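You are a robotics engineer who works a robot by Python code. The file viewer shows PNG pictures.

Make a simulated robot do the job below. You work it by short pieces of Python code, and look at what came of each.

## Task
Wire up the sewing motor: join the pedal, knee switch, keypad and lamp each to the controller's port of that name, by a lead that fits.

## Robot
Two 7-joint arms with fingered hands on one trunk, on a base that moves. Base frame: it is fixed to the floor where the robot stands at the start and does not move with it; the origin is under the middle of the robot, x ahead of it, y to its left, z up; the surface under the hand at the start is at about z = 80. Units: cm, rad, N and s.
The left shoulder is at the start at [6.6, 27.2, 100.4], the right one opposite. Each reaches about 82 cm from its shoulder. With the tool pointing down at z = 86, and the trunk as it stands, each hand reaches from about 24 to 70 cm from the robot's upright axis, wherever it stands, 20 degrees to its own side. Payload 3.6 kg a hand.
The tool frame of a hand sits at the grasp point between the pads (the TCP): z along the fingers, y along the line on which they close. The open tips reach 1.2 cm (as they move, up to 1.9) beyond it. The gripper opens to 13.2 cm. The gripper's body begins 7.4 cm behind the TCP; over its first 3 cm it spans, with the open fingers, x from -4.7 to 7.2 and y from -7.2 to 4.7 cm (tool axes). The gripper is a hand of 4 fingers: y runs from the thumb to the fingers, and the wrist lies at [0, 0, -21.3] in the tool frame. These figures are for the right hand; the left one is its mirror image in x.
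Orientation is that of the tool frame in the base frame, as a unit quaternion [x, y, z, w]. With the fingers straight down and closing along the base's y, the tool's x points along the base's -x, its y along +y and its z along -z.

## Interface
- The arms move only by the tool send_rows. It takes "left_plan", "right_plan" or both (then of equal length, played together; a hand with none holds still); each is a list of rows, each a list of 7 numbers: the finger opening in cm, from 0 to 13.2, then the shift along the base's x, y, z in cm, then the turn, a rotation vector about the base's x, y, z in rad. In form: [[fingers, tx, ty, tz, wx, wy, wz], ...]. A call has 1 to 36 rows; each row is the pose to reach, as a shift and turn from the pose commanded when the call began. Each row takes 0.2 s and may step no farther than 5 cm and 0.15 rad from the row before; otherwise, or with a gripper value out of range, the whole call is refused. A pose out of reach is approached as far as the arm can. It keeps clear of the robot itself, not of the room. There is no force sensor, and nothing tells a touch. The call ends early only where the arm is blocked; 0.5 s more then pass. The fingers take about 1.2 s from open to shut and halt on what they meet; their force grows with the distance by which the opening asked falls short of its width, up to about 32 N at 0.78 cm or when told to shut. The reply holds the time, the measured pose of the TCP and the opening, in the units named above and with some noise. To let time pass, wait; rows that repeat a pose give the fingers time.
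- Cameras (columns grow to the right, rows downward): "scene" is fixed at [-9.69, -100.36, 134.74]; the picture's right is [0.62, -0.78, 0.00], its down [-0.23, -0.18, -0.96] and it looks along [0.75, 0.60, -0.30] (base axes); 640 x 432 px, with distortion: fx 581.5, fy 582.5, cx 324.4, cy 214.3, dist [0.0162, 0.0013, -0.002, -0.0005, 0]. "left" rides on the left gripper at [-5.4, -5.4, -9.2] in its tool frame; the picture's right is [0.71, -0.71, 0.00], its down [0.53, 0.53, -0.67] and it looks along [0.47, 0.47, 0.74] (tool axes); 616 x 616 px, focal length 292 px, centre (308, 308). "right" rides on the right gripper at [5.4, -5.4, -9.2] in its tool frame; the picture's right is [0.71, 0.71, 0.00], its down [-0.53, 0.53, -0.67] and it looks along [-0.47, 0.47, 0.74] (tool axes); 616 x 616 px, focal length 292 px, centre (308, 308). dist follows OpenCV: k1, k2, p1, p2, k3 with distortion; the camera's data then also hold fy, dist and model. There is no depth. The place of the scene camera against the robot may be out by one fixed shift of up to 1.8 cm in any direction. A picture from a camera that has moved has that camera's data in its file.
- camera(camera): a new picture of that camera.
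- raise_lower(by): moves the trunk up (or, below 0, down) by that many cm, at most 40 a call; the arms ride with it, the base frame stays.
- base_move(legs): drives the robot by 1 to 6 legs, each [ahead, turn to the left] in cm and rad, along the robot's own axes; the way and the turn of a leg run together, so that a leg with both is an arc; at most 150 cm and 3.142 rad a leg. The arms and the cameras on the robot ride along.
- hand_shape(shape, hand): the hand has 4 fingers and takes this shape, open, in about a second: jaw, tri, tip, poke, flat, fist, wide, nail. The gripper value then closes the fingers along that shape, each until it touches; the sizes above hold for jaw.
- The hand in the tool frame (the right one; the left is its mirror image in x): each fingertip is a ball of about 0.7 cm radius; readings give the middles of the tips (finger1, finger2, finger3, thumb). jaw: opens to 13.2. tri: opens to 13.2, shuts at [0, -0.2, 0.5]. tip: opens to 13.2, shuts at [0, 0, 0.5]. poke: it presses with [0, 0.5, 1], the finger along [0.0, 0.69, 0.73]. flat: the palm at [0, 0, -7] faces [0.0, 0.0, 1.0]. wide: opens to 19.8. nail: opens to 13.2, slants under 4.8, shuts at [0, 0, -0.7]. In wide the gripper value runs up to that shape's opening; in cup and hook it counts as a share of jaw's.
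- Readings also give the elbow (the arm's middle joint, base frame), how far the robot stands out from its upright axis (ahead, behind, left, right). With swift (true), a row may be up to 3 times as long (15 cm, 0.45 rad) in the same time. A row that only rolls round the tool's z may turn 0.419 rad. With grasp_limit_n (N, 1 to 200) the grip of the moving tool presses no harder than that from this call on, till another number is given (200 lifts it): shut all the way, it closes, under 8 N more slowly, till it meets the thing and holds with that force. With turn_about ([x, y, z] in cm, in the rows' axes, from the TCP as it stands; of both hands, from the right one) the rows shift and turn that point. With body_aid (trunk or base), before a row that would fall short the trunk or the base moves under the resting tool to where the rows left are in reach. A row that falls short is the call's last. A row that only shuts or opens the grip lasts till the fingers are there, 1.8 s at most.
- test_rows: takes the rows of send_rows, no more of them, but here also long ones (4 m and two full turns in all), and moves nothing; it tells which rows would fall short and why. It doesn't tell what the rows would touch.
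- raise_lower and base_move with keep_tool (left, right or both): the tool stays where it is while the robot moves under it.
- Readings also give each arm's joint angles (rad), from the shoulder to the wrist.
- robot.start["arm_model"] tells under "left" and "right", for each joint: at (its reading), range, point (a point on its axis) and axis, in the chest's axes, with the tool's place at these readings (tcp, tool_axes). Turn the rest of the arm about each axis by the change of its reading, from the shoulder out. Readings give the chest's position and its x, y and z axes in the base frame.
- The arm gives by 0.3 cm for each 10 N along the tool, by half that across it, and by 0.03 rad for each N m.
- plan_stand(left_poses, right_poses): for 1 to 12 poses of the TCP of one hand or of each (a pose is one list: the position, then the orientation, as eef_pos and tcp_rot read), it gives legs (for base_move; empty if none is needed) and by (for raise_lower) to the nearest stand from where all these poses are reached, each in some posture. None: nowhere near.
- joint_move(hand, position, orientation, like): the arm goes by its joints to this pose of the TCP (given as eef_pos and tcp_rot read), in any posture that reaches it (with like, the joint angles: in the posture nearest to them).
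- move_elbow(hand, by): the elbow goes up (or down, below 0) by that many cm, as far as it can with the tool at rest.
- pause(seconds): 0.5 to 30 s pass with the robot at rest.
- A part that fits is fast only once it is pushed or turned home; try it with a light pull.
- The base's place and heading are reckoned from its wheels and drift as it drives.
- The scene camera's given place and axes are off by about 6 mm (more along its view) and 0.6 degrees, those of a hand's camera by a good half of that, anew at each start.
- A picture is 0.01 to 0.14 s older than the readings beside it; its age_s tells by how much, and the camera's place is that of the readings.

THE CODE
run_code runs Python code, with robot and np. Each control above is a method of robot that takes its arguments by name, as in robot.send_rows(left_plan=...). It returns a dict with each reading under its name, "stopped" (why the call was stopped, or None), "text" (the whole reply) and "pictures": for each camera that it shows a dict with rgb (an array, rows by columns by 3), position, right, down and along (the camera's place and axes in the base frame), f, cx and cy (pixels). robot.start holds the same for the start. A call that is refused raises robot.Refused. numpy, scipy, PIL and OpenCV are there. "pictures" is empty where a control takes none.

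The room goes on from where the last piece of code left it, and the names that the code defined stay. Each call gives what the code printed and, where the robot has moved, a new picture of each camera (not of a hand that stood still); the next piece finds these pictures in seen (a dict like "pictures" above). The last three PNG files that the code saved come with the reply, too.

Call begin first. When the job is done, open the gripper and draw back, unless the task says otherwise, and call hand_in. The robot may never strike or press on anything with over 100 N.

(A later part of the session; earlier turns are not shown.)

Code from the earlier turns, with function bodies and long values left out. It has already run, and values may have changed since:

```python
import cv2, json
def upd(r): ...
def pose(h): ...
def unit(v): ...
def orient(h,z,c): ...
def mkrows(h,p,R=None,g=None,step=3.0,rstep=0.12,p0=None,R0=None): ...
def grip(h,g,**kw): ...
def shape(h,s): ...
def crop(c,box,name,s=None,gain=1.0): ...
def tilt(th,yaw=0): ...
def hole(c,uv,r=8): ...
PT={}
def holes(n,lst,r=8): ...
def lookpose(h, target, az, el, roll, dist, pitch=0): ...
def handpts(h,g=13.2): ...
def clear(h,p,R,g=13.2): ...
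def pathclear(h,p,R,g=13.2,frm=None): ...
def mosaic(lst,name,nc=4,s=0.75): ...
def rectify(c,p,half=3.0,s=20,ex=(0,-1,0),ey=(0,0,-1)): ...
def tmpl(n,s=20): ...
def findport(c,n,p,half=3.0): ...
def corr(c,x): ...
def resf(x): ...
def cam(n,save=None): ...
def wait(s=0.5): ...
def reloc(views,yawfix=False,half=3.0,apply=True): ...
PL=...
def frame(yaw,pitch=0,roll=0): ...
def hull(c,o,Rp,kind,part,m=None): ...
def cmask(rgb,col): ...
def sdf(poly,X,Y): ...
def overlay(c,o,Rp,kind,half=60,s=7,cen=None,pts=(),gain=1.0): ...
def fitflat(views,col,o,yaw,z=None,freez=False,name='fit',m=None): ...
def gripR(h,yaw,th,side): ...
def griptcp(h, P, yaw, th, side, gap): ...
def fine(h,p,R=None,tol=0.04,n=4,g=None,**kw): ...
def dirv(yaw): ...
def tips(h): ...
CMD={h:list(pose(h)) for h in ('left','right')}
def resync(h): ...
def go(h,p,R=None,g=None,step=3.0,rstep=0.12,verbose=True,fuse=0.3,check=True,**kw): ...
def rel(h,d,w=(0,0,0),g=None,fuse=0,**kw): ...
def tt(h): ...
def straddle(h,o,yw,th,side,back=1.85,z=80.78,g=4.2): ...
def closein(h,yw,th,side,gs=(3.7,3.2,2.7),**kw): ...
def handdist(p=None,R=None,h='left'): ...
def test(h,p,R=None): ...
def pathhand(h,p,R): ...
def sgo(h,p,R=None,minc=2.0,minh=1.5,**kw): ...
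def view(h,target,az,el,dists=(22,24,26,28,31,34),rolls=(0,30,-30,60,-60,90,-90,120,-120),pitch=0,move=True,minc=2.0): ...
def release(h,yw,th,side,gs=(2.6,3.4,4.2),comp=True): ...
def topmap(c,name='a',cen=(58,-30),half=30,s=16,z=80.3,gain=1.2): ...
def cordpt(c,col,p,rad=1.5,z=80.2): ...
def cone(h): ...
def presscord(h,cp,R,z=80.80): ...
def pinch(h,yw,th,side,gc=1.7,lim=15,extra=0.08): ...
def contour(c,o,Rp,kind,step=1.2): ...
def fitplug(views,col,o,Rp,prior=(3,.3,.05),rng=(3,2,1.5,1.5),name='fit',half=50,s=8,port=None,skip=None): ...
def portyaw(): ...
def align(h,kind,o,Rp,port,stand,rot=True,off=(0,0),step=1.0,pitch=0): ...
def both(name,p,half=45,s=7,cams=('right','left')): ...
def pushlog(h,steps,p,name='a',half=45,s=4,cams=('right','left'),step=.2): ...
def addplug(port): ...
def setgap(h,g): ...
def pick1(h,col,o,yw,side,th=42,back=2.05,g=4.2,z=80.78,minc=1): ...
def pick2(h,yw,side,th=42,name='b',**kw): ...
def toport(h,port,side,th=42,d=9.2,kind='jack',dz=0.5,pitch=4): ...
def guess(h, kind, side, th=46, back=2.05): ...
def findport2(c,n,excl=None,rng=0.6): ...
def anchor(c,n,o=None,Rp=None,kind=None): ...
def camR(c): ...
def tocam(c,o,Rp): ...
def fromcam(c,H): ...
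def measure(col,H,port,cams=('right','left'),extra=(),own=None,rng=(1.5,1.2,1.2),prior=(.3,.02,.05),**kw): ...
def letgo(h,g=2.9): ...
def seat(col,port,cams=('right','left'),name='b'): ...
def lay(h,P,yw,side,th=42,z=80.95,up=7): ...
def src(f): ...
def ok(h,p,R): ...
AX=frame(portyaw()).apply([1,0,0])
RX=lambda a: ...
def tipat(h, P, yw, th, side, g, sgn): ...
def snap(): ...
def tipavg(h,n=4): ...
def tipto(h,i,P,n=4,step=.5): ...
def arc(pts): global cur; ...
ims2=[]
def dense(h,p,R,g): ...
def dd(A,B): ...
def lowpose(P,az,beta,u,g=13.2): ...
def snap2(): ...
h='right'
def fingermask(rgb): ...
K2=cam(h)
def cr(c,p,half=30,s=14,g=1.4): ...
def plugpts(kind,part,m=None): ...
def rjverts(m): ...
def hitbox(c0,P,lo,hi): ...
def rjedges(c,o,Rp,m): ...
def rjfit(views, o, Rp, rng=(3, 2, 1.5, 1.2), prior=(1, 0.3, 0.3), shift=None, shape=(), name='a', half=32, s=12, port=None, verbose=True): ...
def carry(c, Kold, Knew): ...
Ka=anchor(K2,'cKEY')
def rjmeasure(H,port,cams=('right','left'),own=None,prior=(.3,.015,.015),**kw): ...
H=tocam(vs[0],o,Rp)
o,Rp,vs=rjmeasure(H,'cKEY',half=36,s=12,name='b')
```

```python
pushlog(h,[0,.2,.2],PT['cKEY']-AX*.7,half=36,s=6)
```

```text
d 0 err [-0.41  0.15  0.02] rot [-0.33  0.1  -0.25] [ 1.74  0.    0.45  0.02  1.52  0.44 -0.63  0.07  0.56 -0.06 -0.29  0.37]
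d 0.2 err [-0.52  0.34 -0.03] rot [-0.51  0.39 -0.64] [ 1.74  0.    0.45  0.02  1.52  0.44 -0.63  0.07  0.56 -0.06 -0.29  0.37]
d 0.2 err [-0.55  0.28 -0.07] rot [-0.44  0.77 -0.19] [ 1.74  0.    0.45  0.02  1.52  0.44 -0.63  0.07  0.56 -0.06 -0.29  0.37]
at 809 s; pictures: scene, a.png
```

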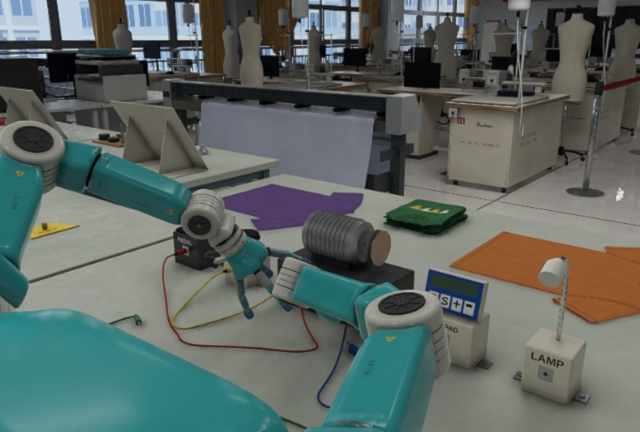

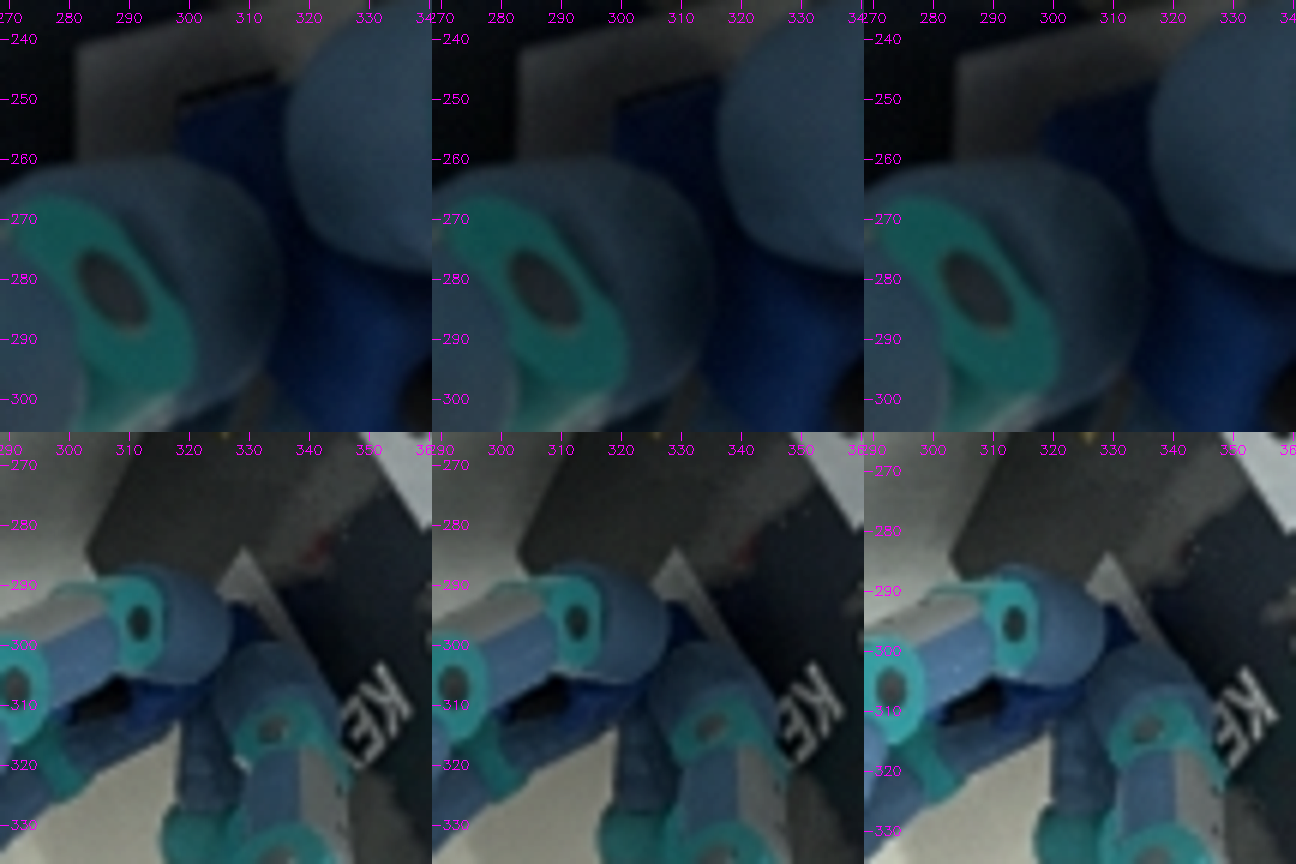

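```python
pushlog(h,[.2,-.75,-.35,.9],PT['cKEY']-AX*.7,half=36,s=6)
```

```text
d 0.2 err [-0.85  0.09 -0.19] rot [-0.52  1.08  0.18] [ 1.74  0.    0.45 -0.01  1.44  0.41 -0.63  0.07  0.56 -0.06 -0.29  0.37]
d -0.75 err [-0.05  0.07 -0.12] rot [-0.2   0.14 -0.48] [ 1.74  0.    0.45  0.04  1.48  0.36 -0.63  0.07  0.56 -0.06 -0.29  0.37]
d -0.35 err [ 0.07  0.03 -0.05] rot [-0.33  0.1  -0.25] [ 1.74  0.    0.45  0.04  1.48  0.36 -0.63  0.07  0.56 -0.06 -0.29  0.37]
d 0.9 err [-0.62  0.14 -0.12] rot [-0.59  0.7  -0.28] [ 1.74  0.    0.45  0.04  1.48  0.36 -0.63  0.07  0.56 -0.06 -0.29  0.37]
at 815 s; pictures: scene, a.png
```

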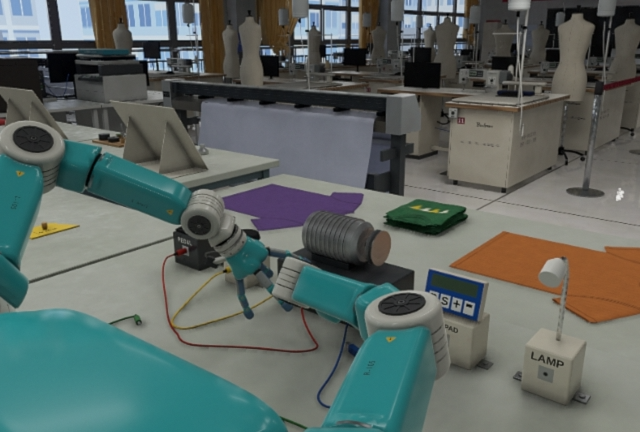

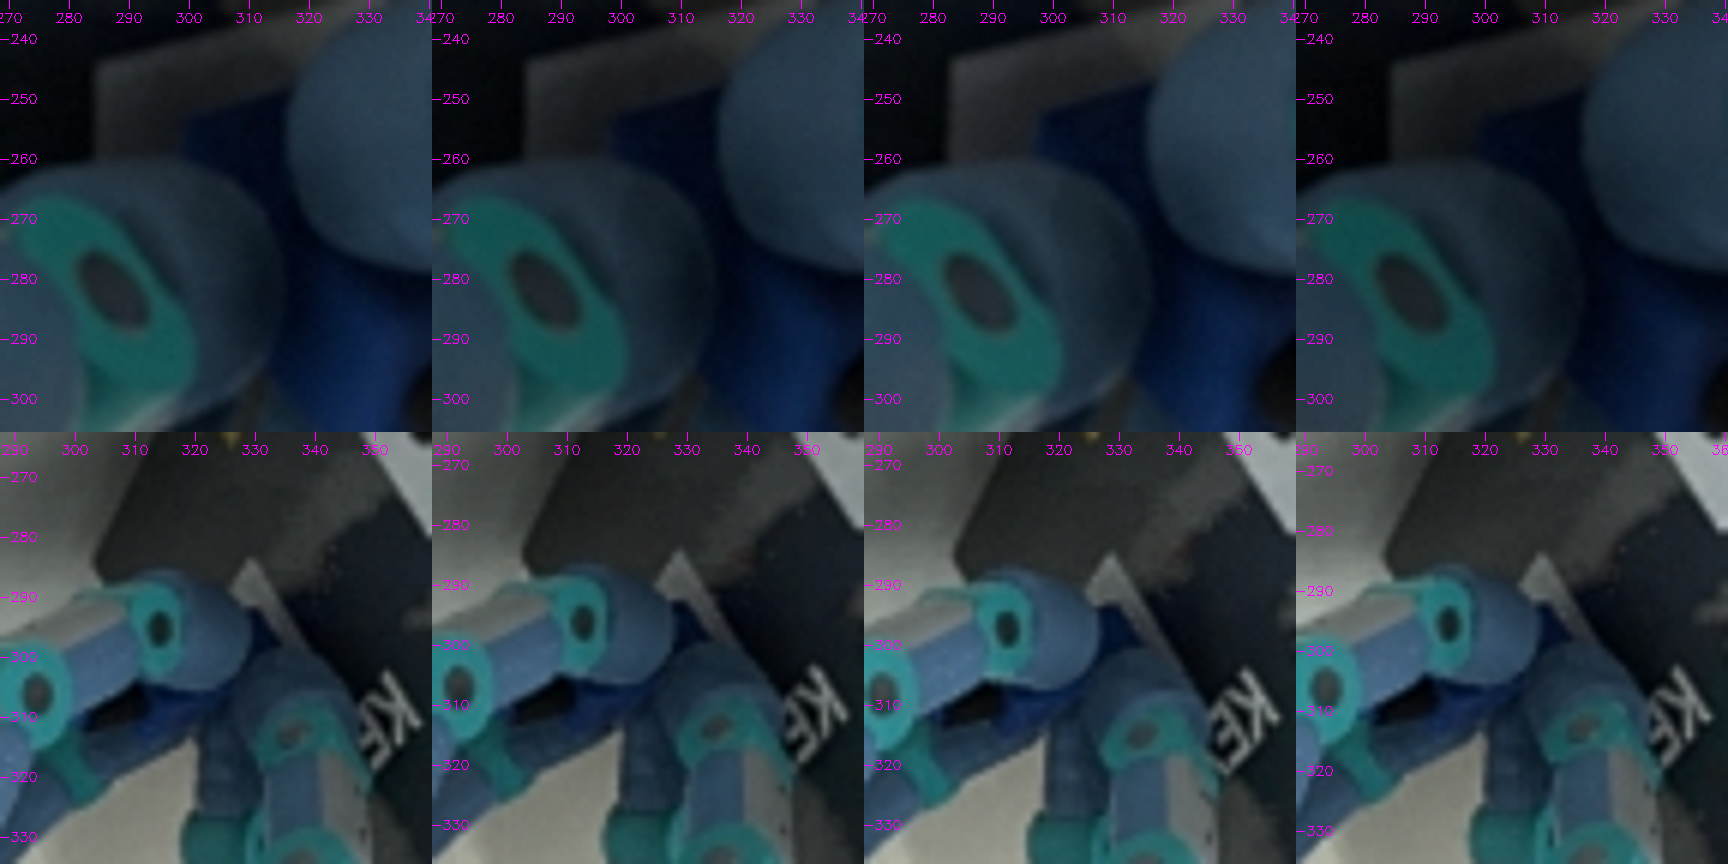

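```python
rel(h,-AX*.4,step=.2,verbose=False,check=False)
letgo(h);addplug('cKEY')
vs=seat('blue','cKEY')
o,Rp=rjfit(vs,PT['cKEY']-AX*.05,frame(portyaw()),port='cKEY',prior=(.3,.05,.05),rng=(2,1.5,1.2),half=36,s=12)
```

```text
open [ 2.33  0.03  0.51 -0.01  2.36  0.52 -2.1   0.04  0.39 -0.02 -1.75  0.29] [-0.55  0.18 -0.08]
[ 2.39 -0.01  0.63  0.08  2.4   0.51 -2.43 -0.01  0.52  0.04 -2.41  0.51]
right at [ 68.02 -42.69  91.4 ] err [ 0.01  0.1  -0.11] rot err 0.007 gap 3.52 j [ 1.92  0.27 -1.4   1.41  0.78 -1.48 -0.78]
anchor right 0.95 [0.03 0.16 0.13]; anchor left 0.95 [-0.01  0.03 -0.11]; front [ 75.96 -42.84  84.47] yaw 0.1 pitch 2.3 roll -1.8 rms 0.27 [37, 46] sd [0.02 0.02 0.02] [1.7 1.2 1.4]
port frame: tip [1.25 0.04 0.1 ] front [-0.05  0.02  0.05]
at 823 s; pictures: scene, right, b.png, a.png
```

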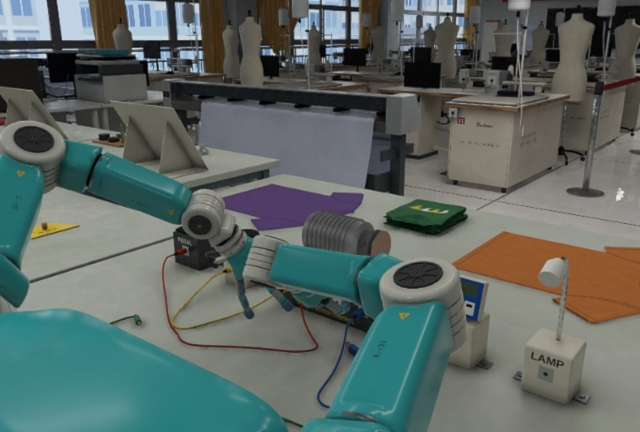

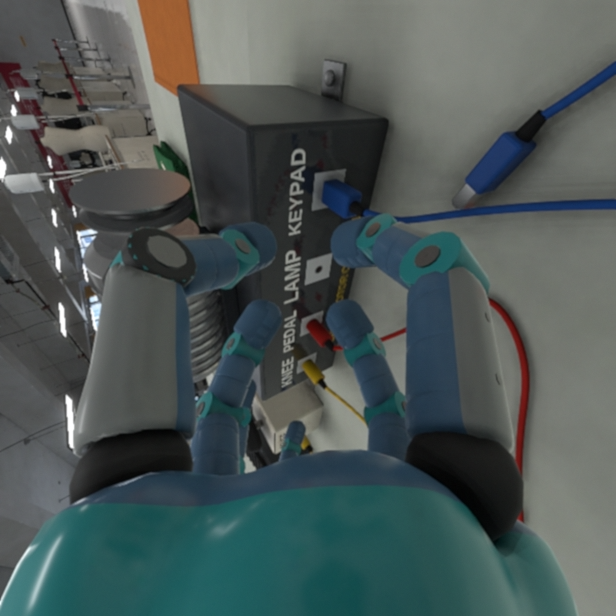

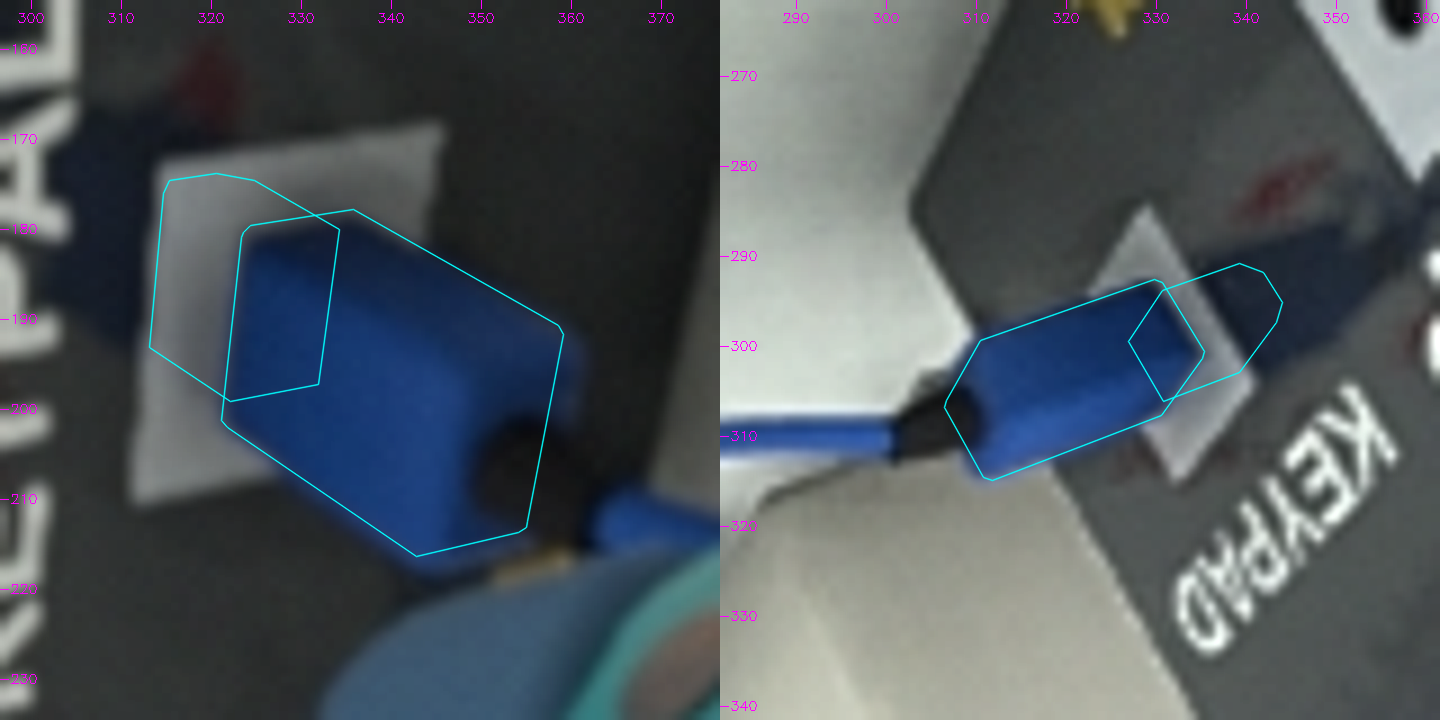

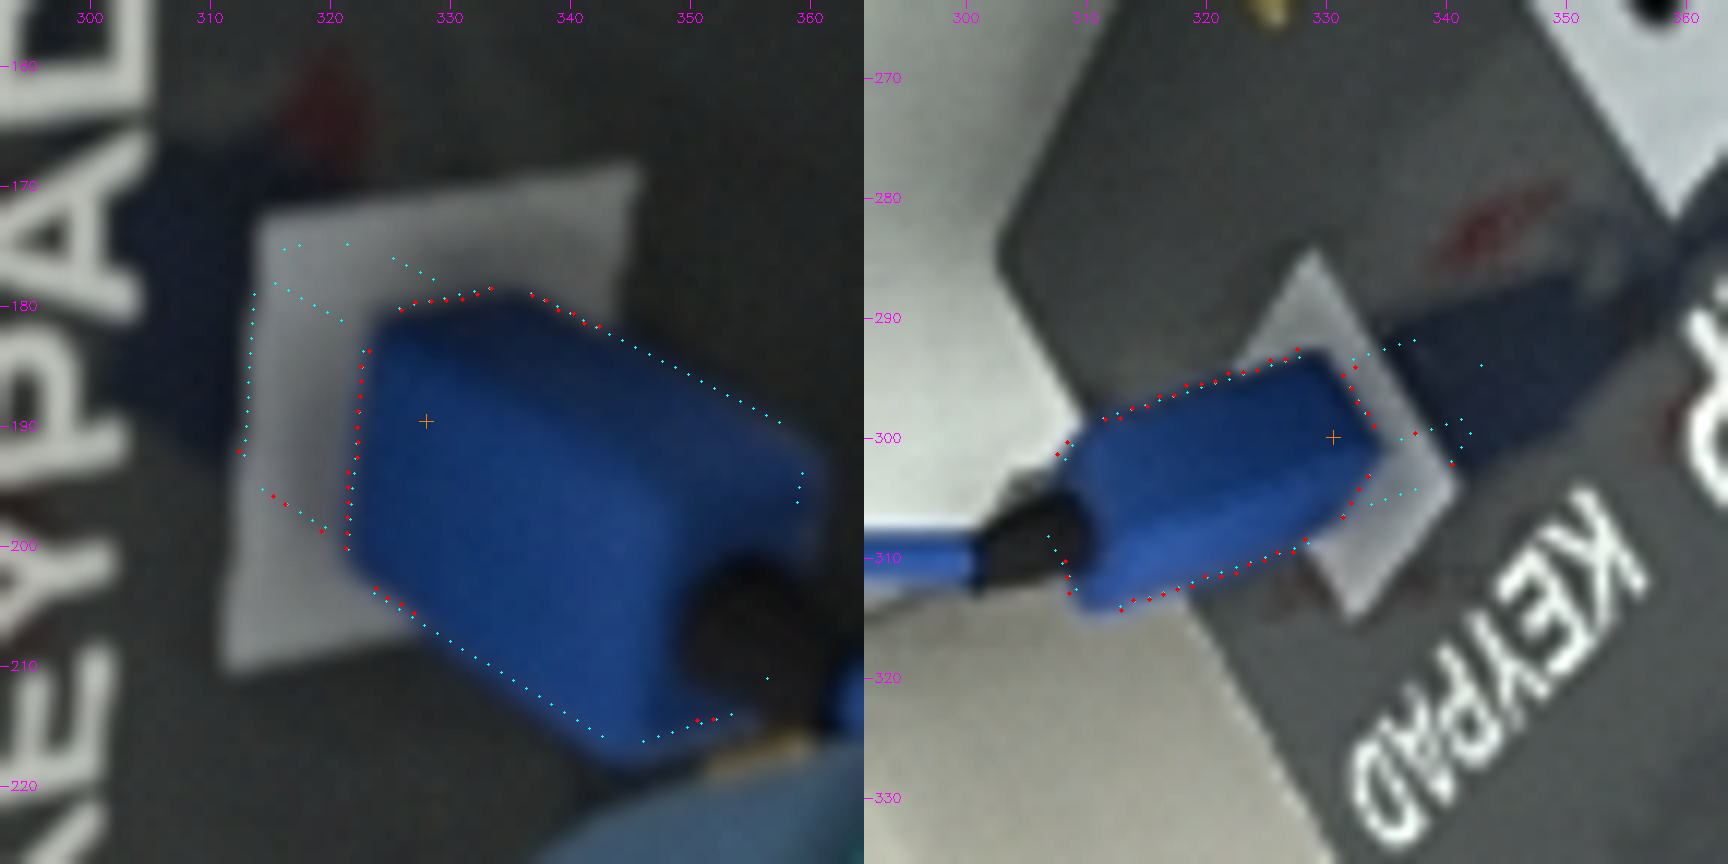

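```python
rel('left',[-4,6,7],step=2,verbose=False)
rel(h,[-8,-6,6],step=2,verbose=False);setgap(h,13.2)
T=view('right',[62,-54,80],10,62,dists=(30,33,36))
topmap(T,'a',cen=(60,-55),half=20,s=22)
```

```text
view 30 0 [ 53.28 -55.54  95.74]
at 832 s; pictures: scene, right, left, a.png
```

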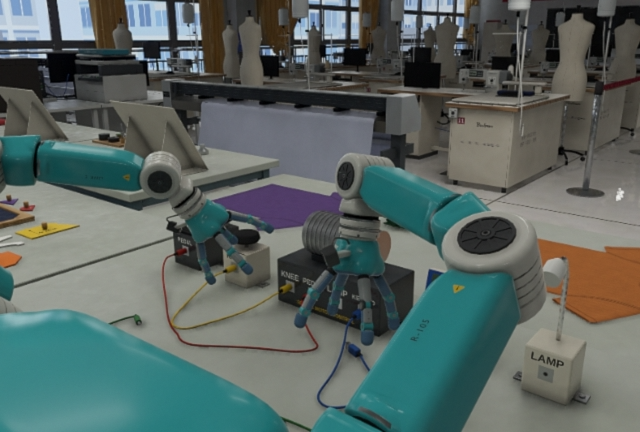

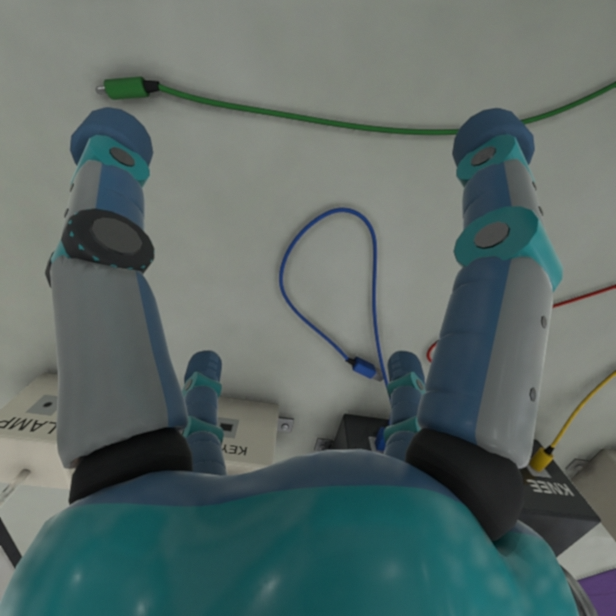

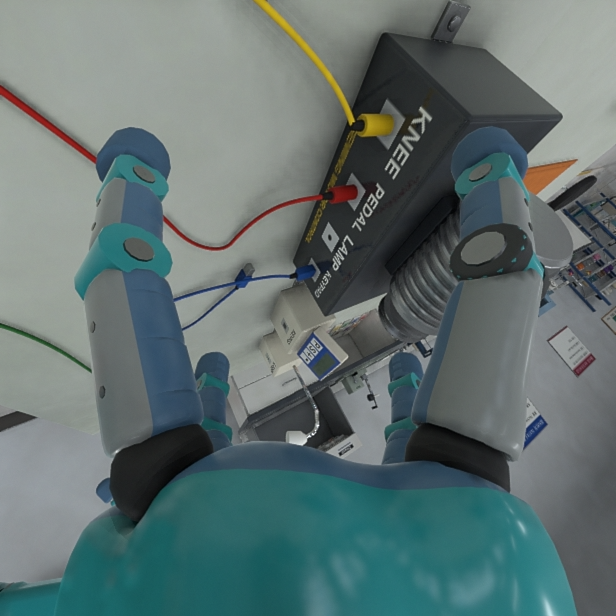

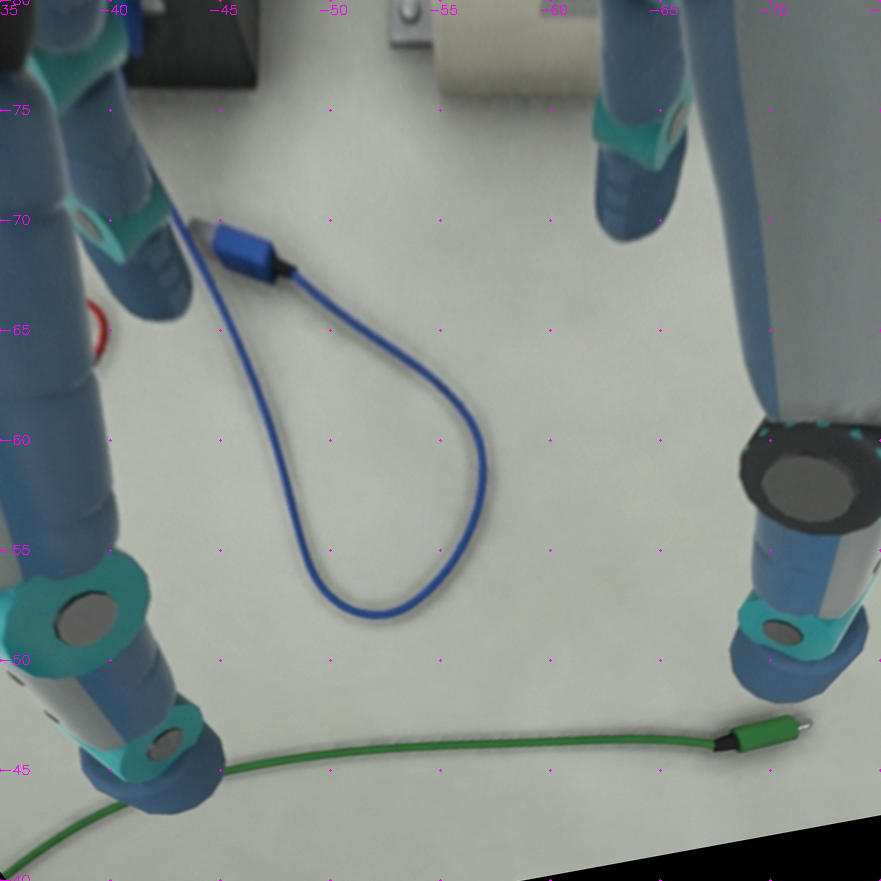

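```python
cp,cy=cordpt(T,'blue',[65.3,-50.8],rad=1.2);print(cp,cy)
cone(h)
Rs=[orient(h,[0,0,-1],dirv(cy+k)) for k in (0,180,90,-90)]
for R in Rs: print(ok(h,[cp[0],cp[1],81.3],R)[:30],clear(h,[cp[0],cp[1],84],R,1),np.degrees((R*CMD[h][1].inv()).magnitude()),R.apply([5.4,-5.4,0]))
```

```text
[ 65.51 -50.91  80.2 ] 54.258560383297116
[ 0.89 -0.03  0.62  0.03  0.98  0.5  -1.02 -0.02  0.5  -0.03 -1.    0.49]
every row is in reach | right  2.6 136.0569661233216 [4.46 6.2  0.  ]
every row is in reach | right  2.6 46.291536597619434 [-4.46 -6.2   0.  ]
every row is in reach | right  2.6 47.659188139290144 [-6.2   4.46  0.  ]
every row is in reach | right  0.9160051261819833 134.63437351755886 [ 6.2  -4.46  0.  ]
at 839 s; pictures: scene, right
```

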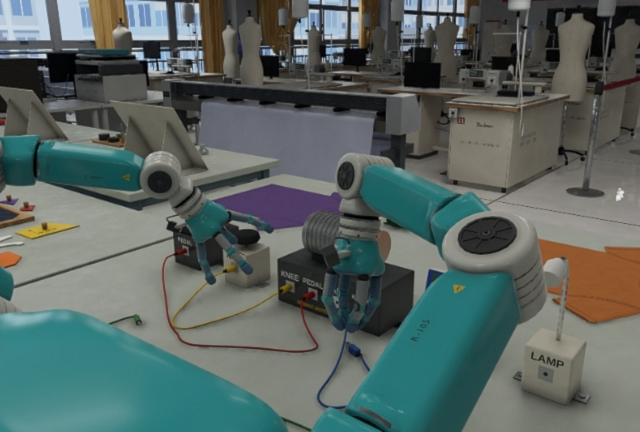

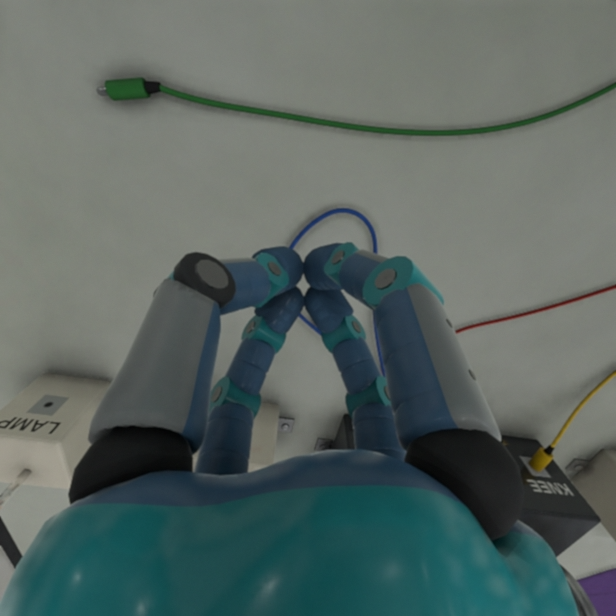

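```python
grip(h,0.2)
presscord(h,cp,Rs[1],z=80.74)
ims=[cam(h)['rgb']]
rel(h,[-1.6,-3.7,0],step=.6,verbose=False,check=False);ims.append(cam(h)['rgb'])
mosaic(ims,'a',2,1)
```

```text
right gap 0.05 tips [[0.68, 0.0, 0.56], [0.03, 0.57, 0.68], [-0.6, -0.02, 0.55], [0.04, -0.62, 0.56]] None
right at [ 65.41 -50.89  85.93] err [-0.1   0.02 -0.07] rot err 0.004 gap 0.05 j [ 1.92  0.3  -1.4   0.84  1.8  -1.61 -0.79]
right at [ 65.59 -50.84  81.49] err [0.08 0.07 0.22] rot err 0.004 gap 0.05 j [ 1.88  0.3  -1.49  0.88  1.83 -1.5  -0.77]
[ 64.92 -50.95  80.93  65.49 -50.41  80.96  66.19 -50.76  80.94  65.65 -51.26  81.02]
at 847 s; pictures: scene, right, a.png
```

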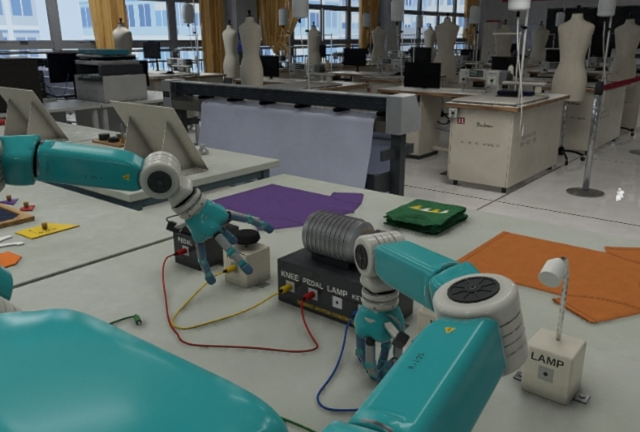

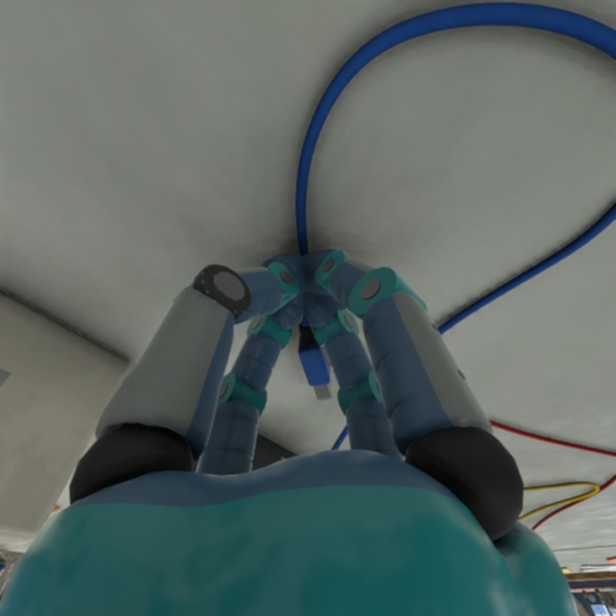

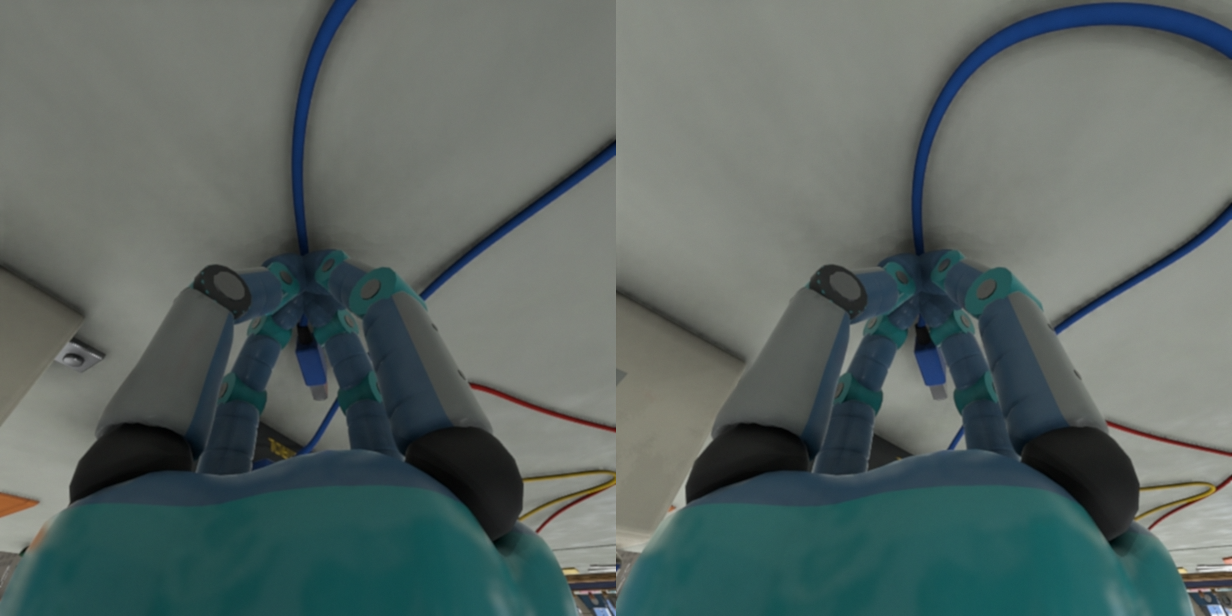

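```python
rel(h,[-1.6,-4.3,0],step=.7,verbose=False,check=False);ims=[cam(h)['rgb']]
rel(h,[-1.6,-4.0,0],step=.7,verbose=False,check=False);ims.append(cam(h)['rgb'])
grip(h,.8);rel(h,[0,0,1.2],step=.4,verbose=False,check=False);ims.append(cam(h)['rgb'])
rel(h,[0,0,6],step=1.5,verbose=False);setgap(h,13.2)
T=view('right',[62,-58,80],55,62,dists=(24,27,30,33,36));ims.append(T['rgb'])
mosaic(ims,'b',2,1)
topmap(T,'a',cen=(60,-57),half=16,s=26)
```

```text
right gap 0.86 tips [[1.07, 0.0, 0.45], [0.01, 0.86, 0.41], [-0.98, 0.01, 0.56], [-0.04, -1.11, 0.5]] None
view 24 0 [ 58.54 -62.94  90.44]
at 857 s; pictures: scene, right, b.png, a.png
```

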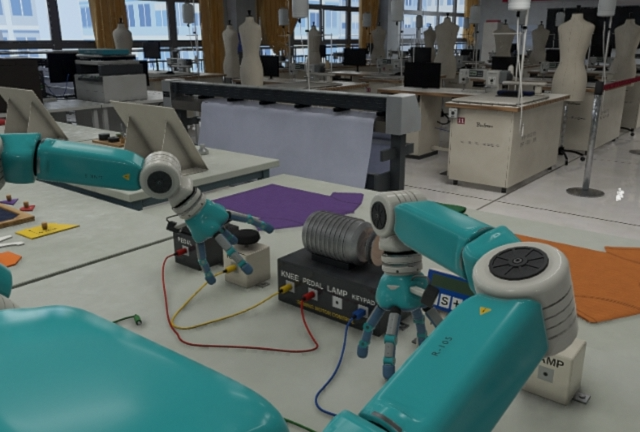

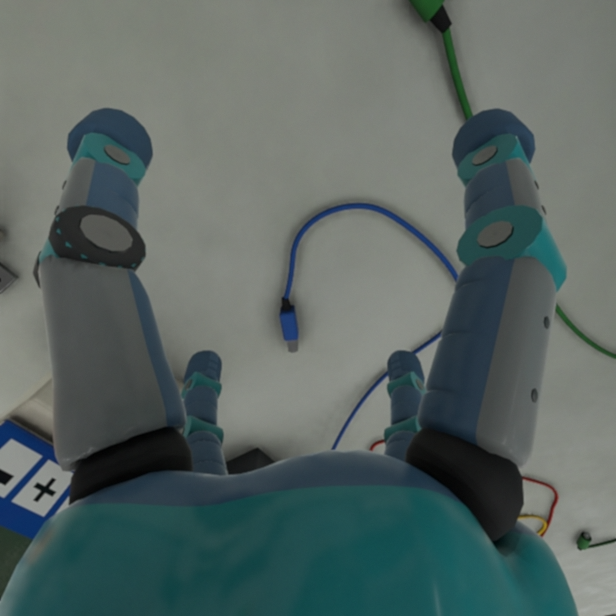

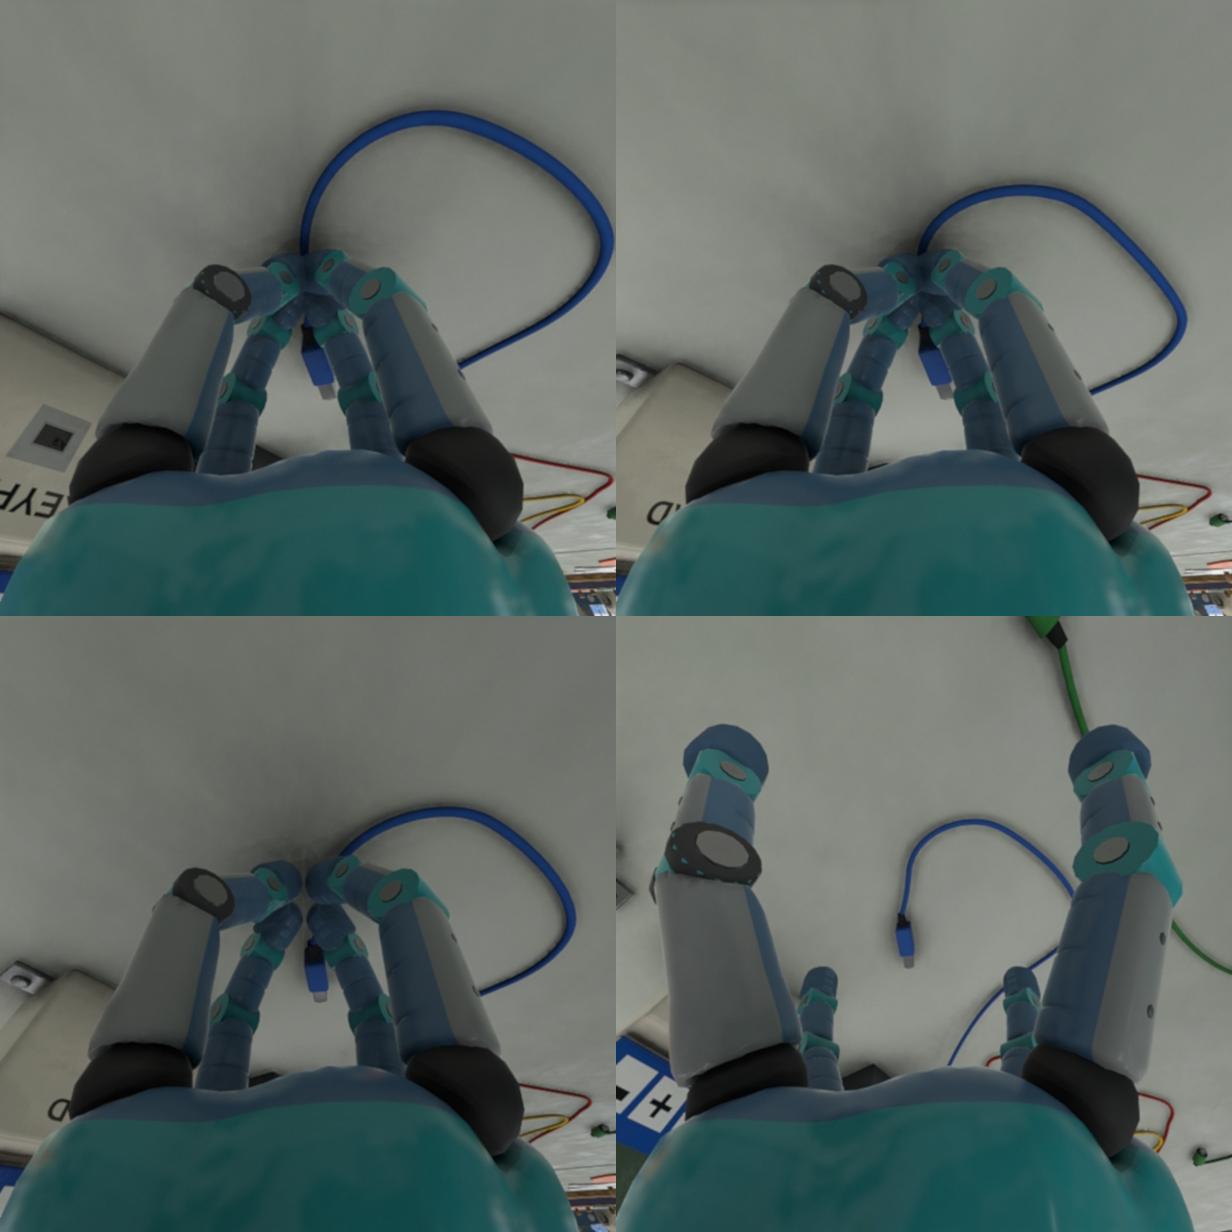

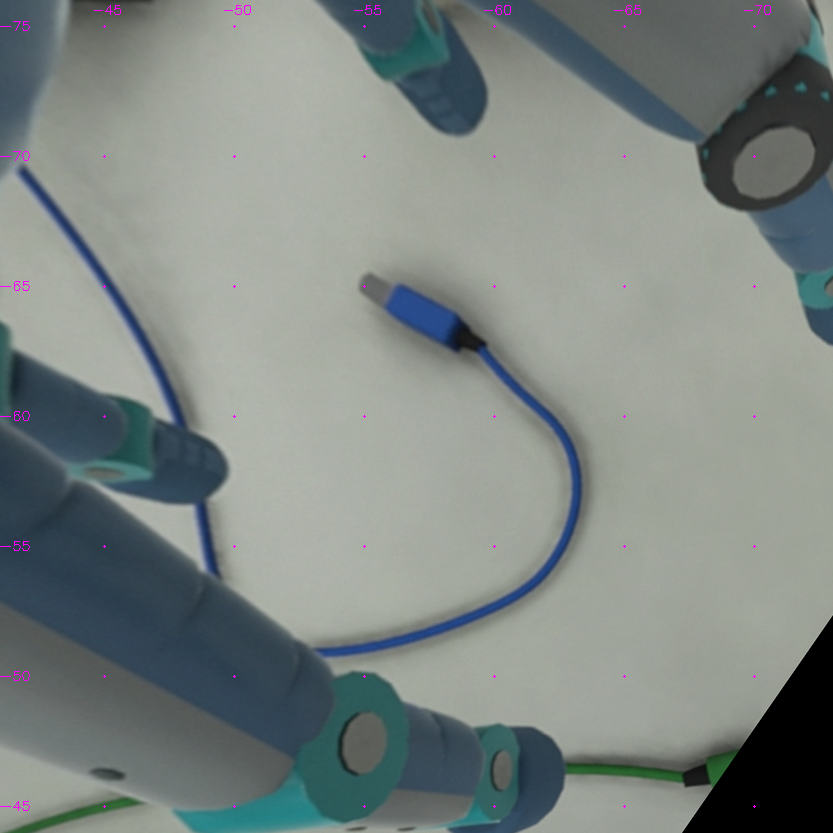

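```python
yw=62;o=np.array([64.25,-56.3,80.72])
setgap(h,4.2)
p,R=griptcp(h,o-dirv(yw)*1.3+[0,0,3.2],yw,42,'R',4.2)
print(sgo(h,p+[0,0,4],R));go(h,p,R,verbose=False)
E=view('left',o+[0,0,.5],-104,27,dists=(26,28,30,33,36),minc=1.5)
K=cam(h)
o,Rp=rjfit([T,E,K],o,frame(np.radians(yw))*RX(90),rng=(4,3,2,1.5,1.2),prior=(1,.2,.05),half=30,s=12)
```

```text
right at [ 64.16 -56.42  89.56] err [-0.    0.05 -0.03] rot err 0.004 gap 4.14 j [ 1.6   0.96 -1.18  1.76  1.62 -0.91 -2.25]
True
view 28 60 [ 68.09 -42.42  88.32]
front [ 64.1  -56.64  80.76] yaw 62.5 pitch -2.6 roll 92.5 rms 0.33 [67, 7, 26] sd [0.02 0.03 0.03] [1.  0.5 1.3]
at 868 s; pictures: scene, right, left, a.png
```

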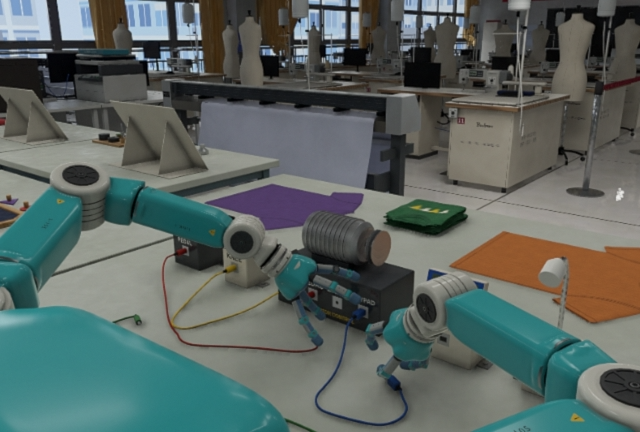

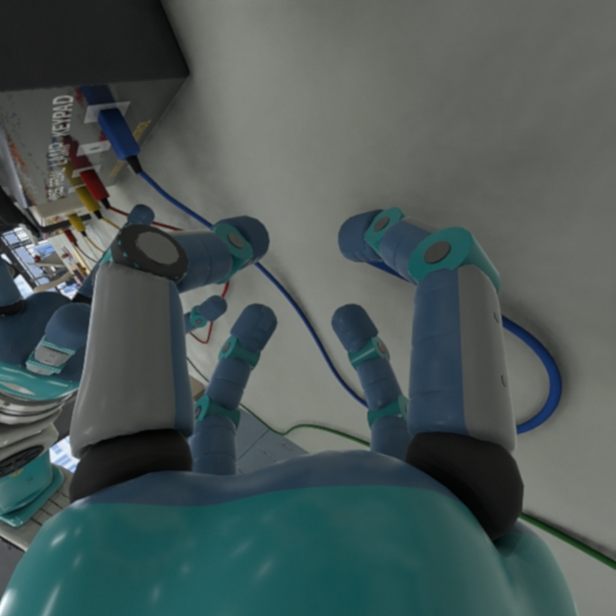

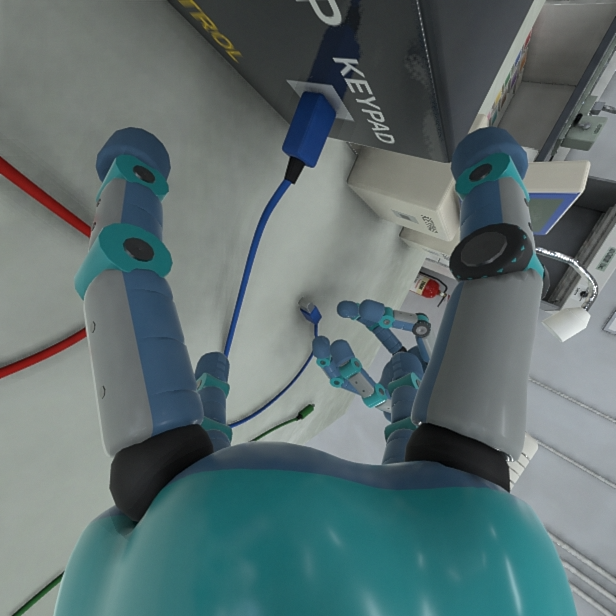

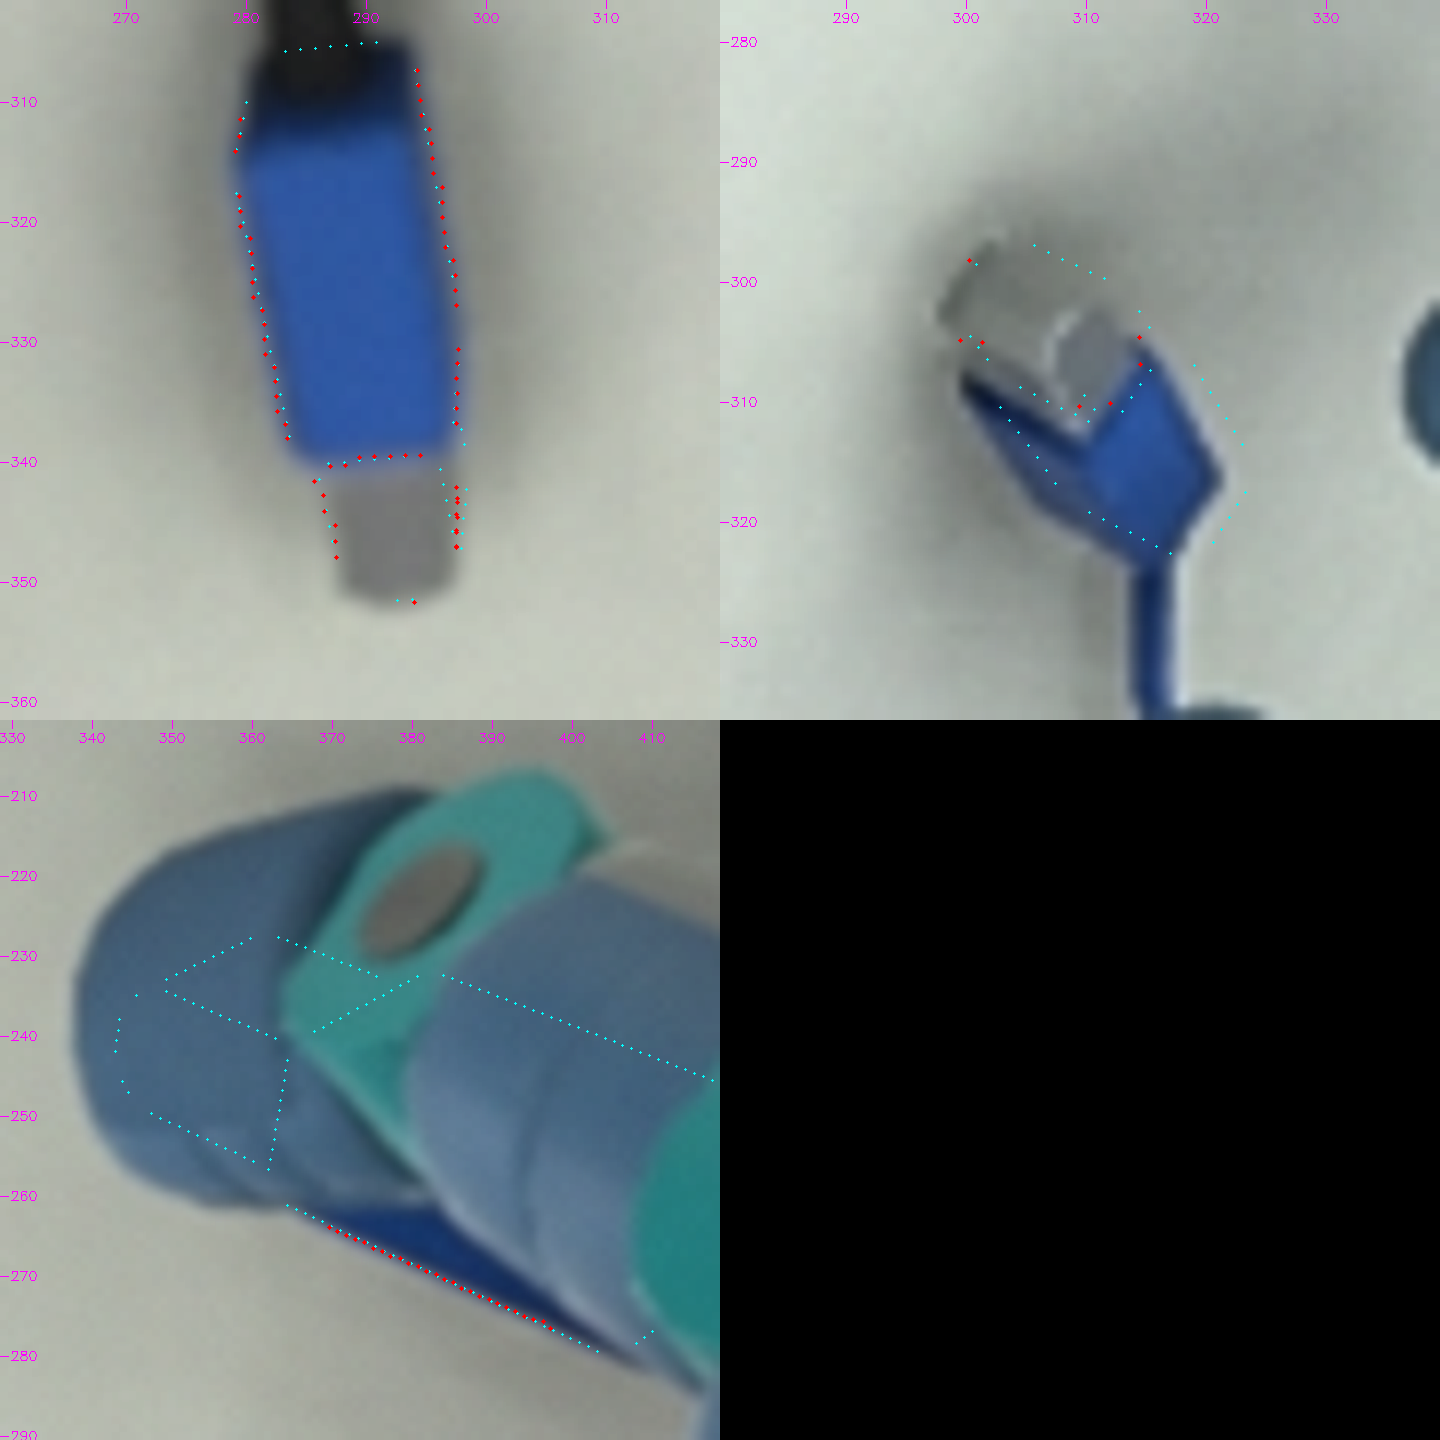

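```python
yw=62.5;l=dirv(yw-90);cen=o-dirv(yw)*1.3;piv=np.array([cen[0],cen[1],80])+l*.55
tipto(h,1,piv-l*2.3+[0,0,2.5]);tipto(h,1,piv-l*2.3+[0,0,1.4]);tipto(h,1,piv-l*2.05+[0,0,1.4])
def snap():
    ims.append(overlay(cam('left'),cen+l*.6+[0,0,.3],None,None,half=25,s=7,gain=1.2));ims2.append(overlay(cam(h),cen,None,None,half=58,s=3,gain=1.3,cen=(335,275)))
    print(tips(h)[1],pose(h)[0]-CMD[h][0])
ims=[];ims2=[];cur=np.array([-2.05,1.4]);snap()
arc([(-1.75,1.45),(-1.4,1.7),(-1.0,1.85),(-.6,1.92)])
mosaic([cv2.resize(i,(350,350)) for i in ims+ims2],'a',5,1)
```

```text
[ 62.09 -57.11  81.28] [-0.04 -0.03  0.08]
[ 62.4  -57.01  81.13] [ 0.    0.2  -0.12]
[ 62.72 -57.26  81.42] [ 0.01  0.12 -0.08]
[ 63.01 -57.54  81.66] [-0.05  0.02  0.01]
[ 63.32 -57.74  81.86] [-0.1   0.    0.14]
at 874 s; pictures: scene, right, a.png
```

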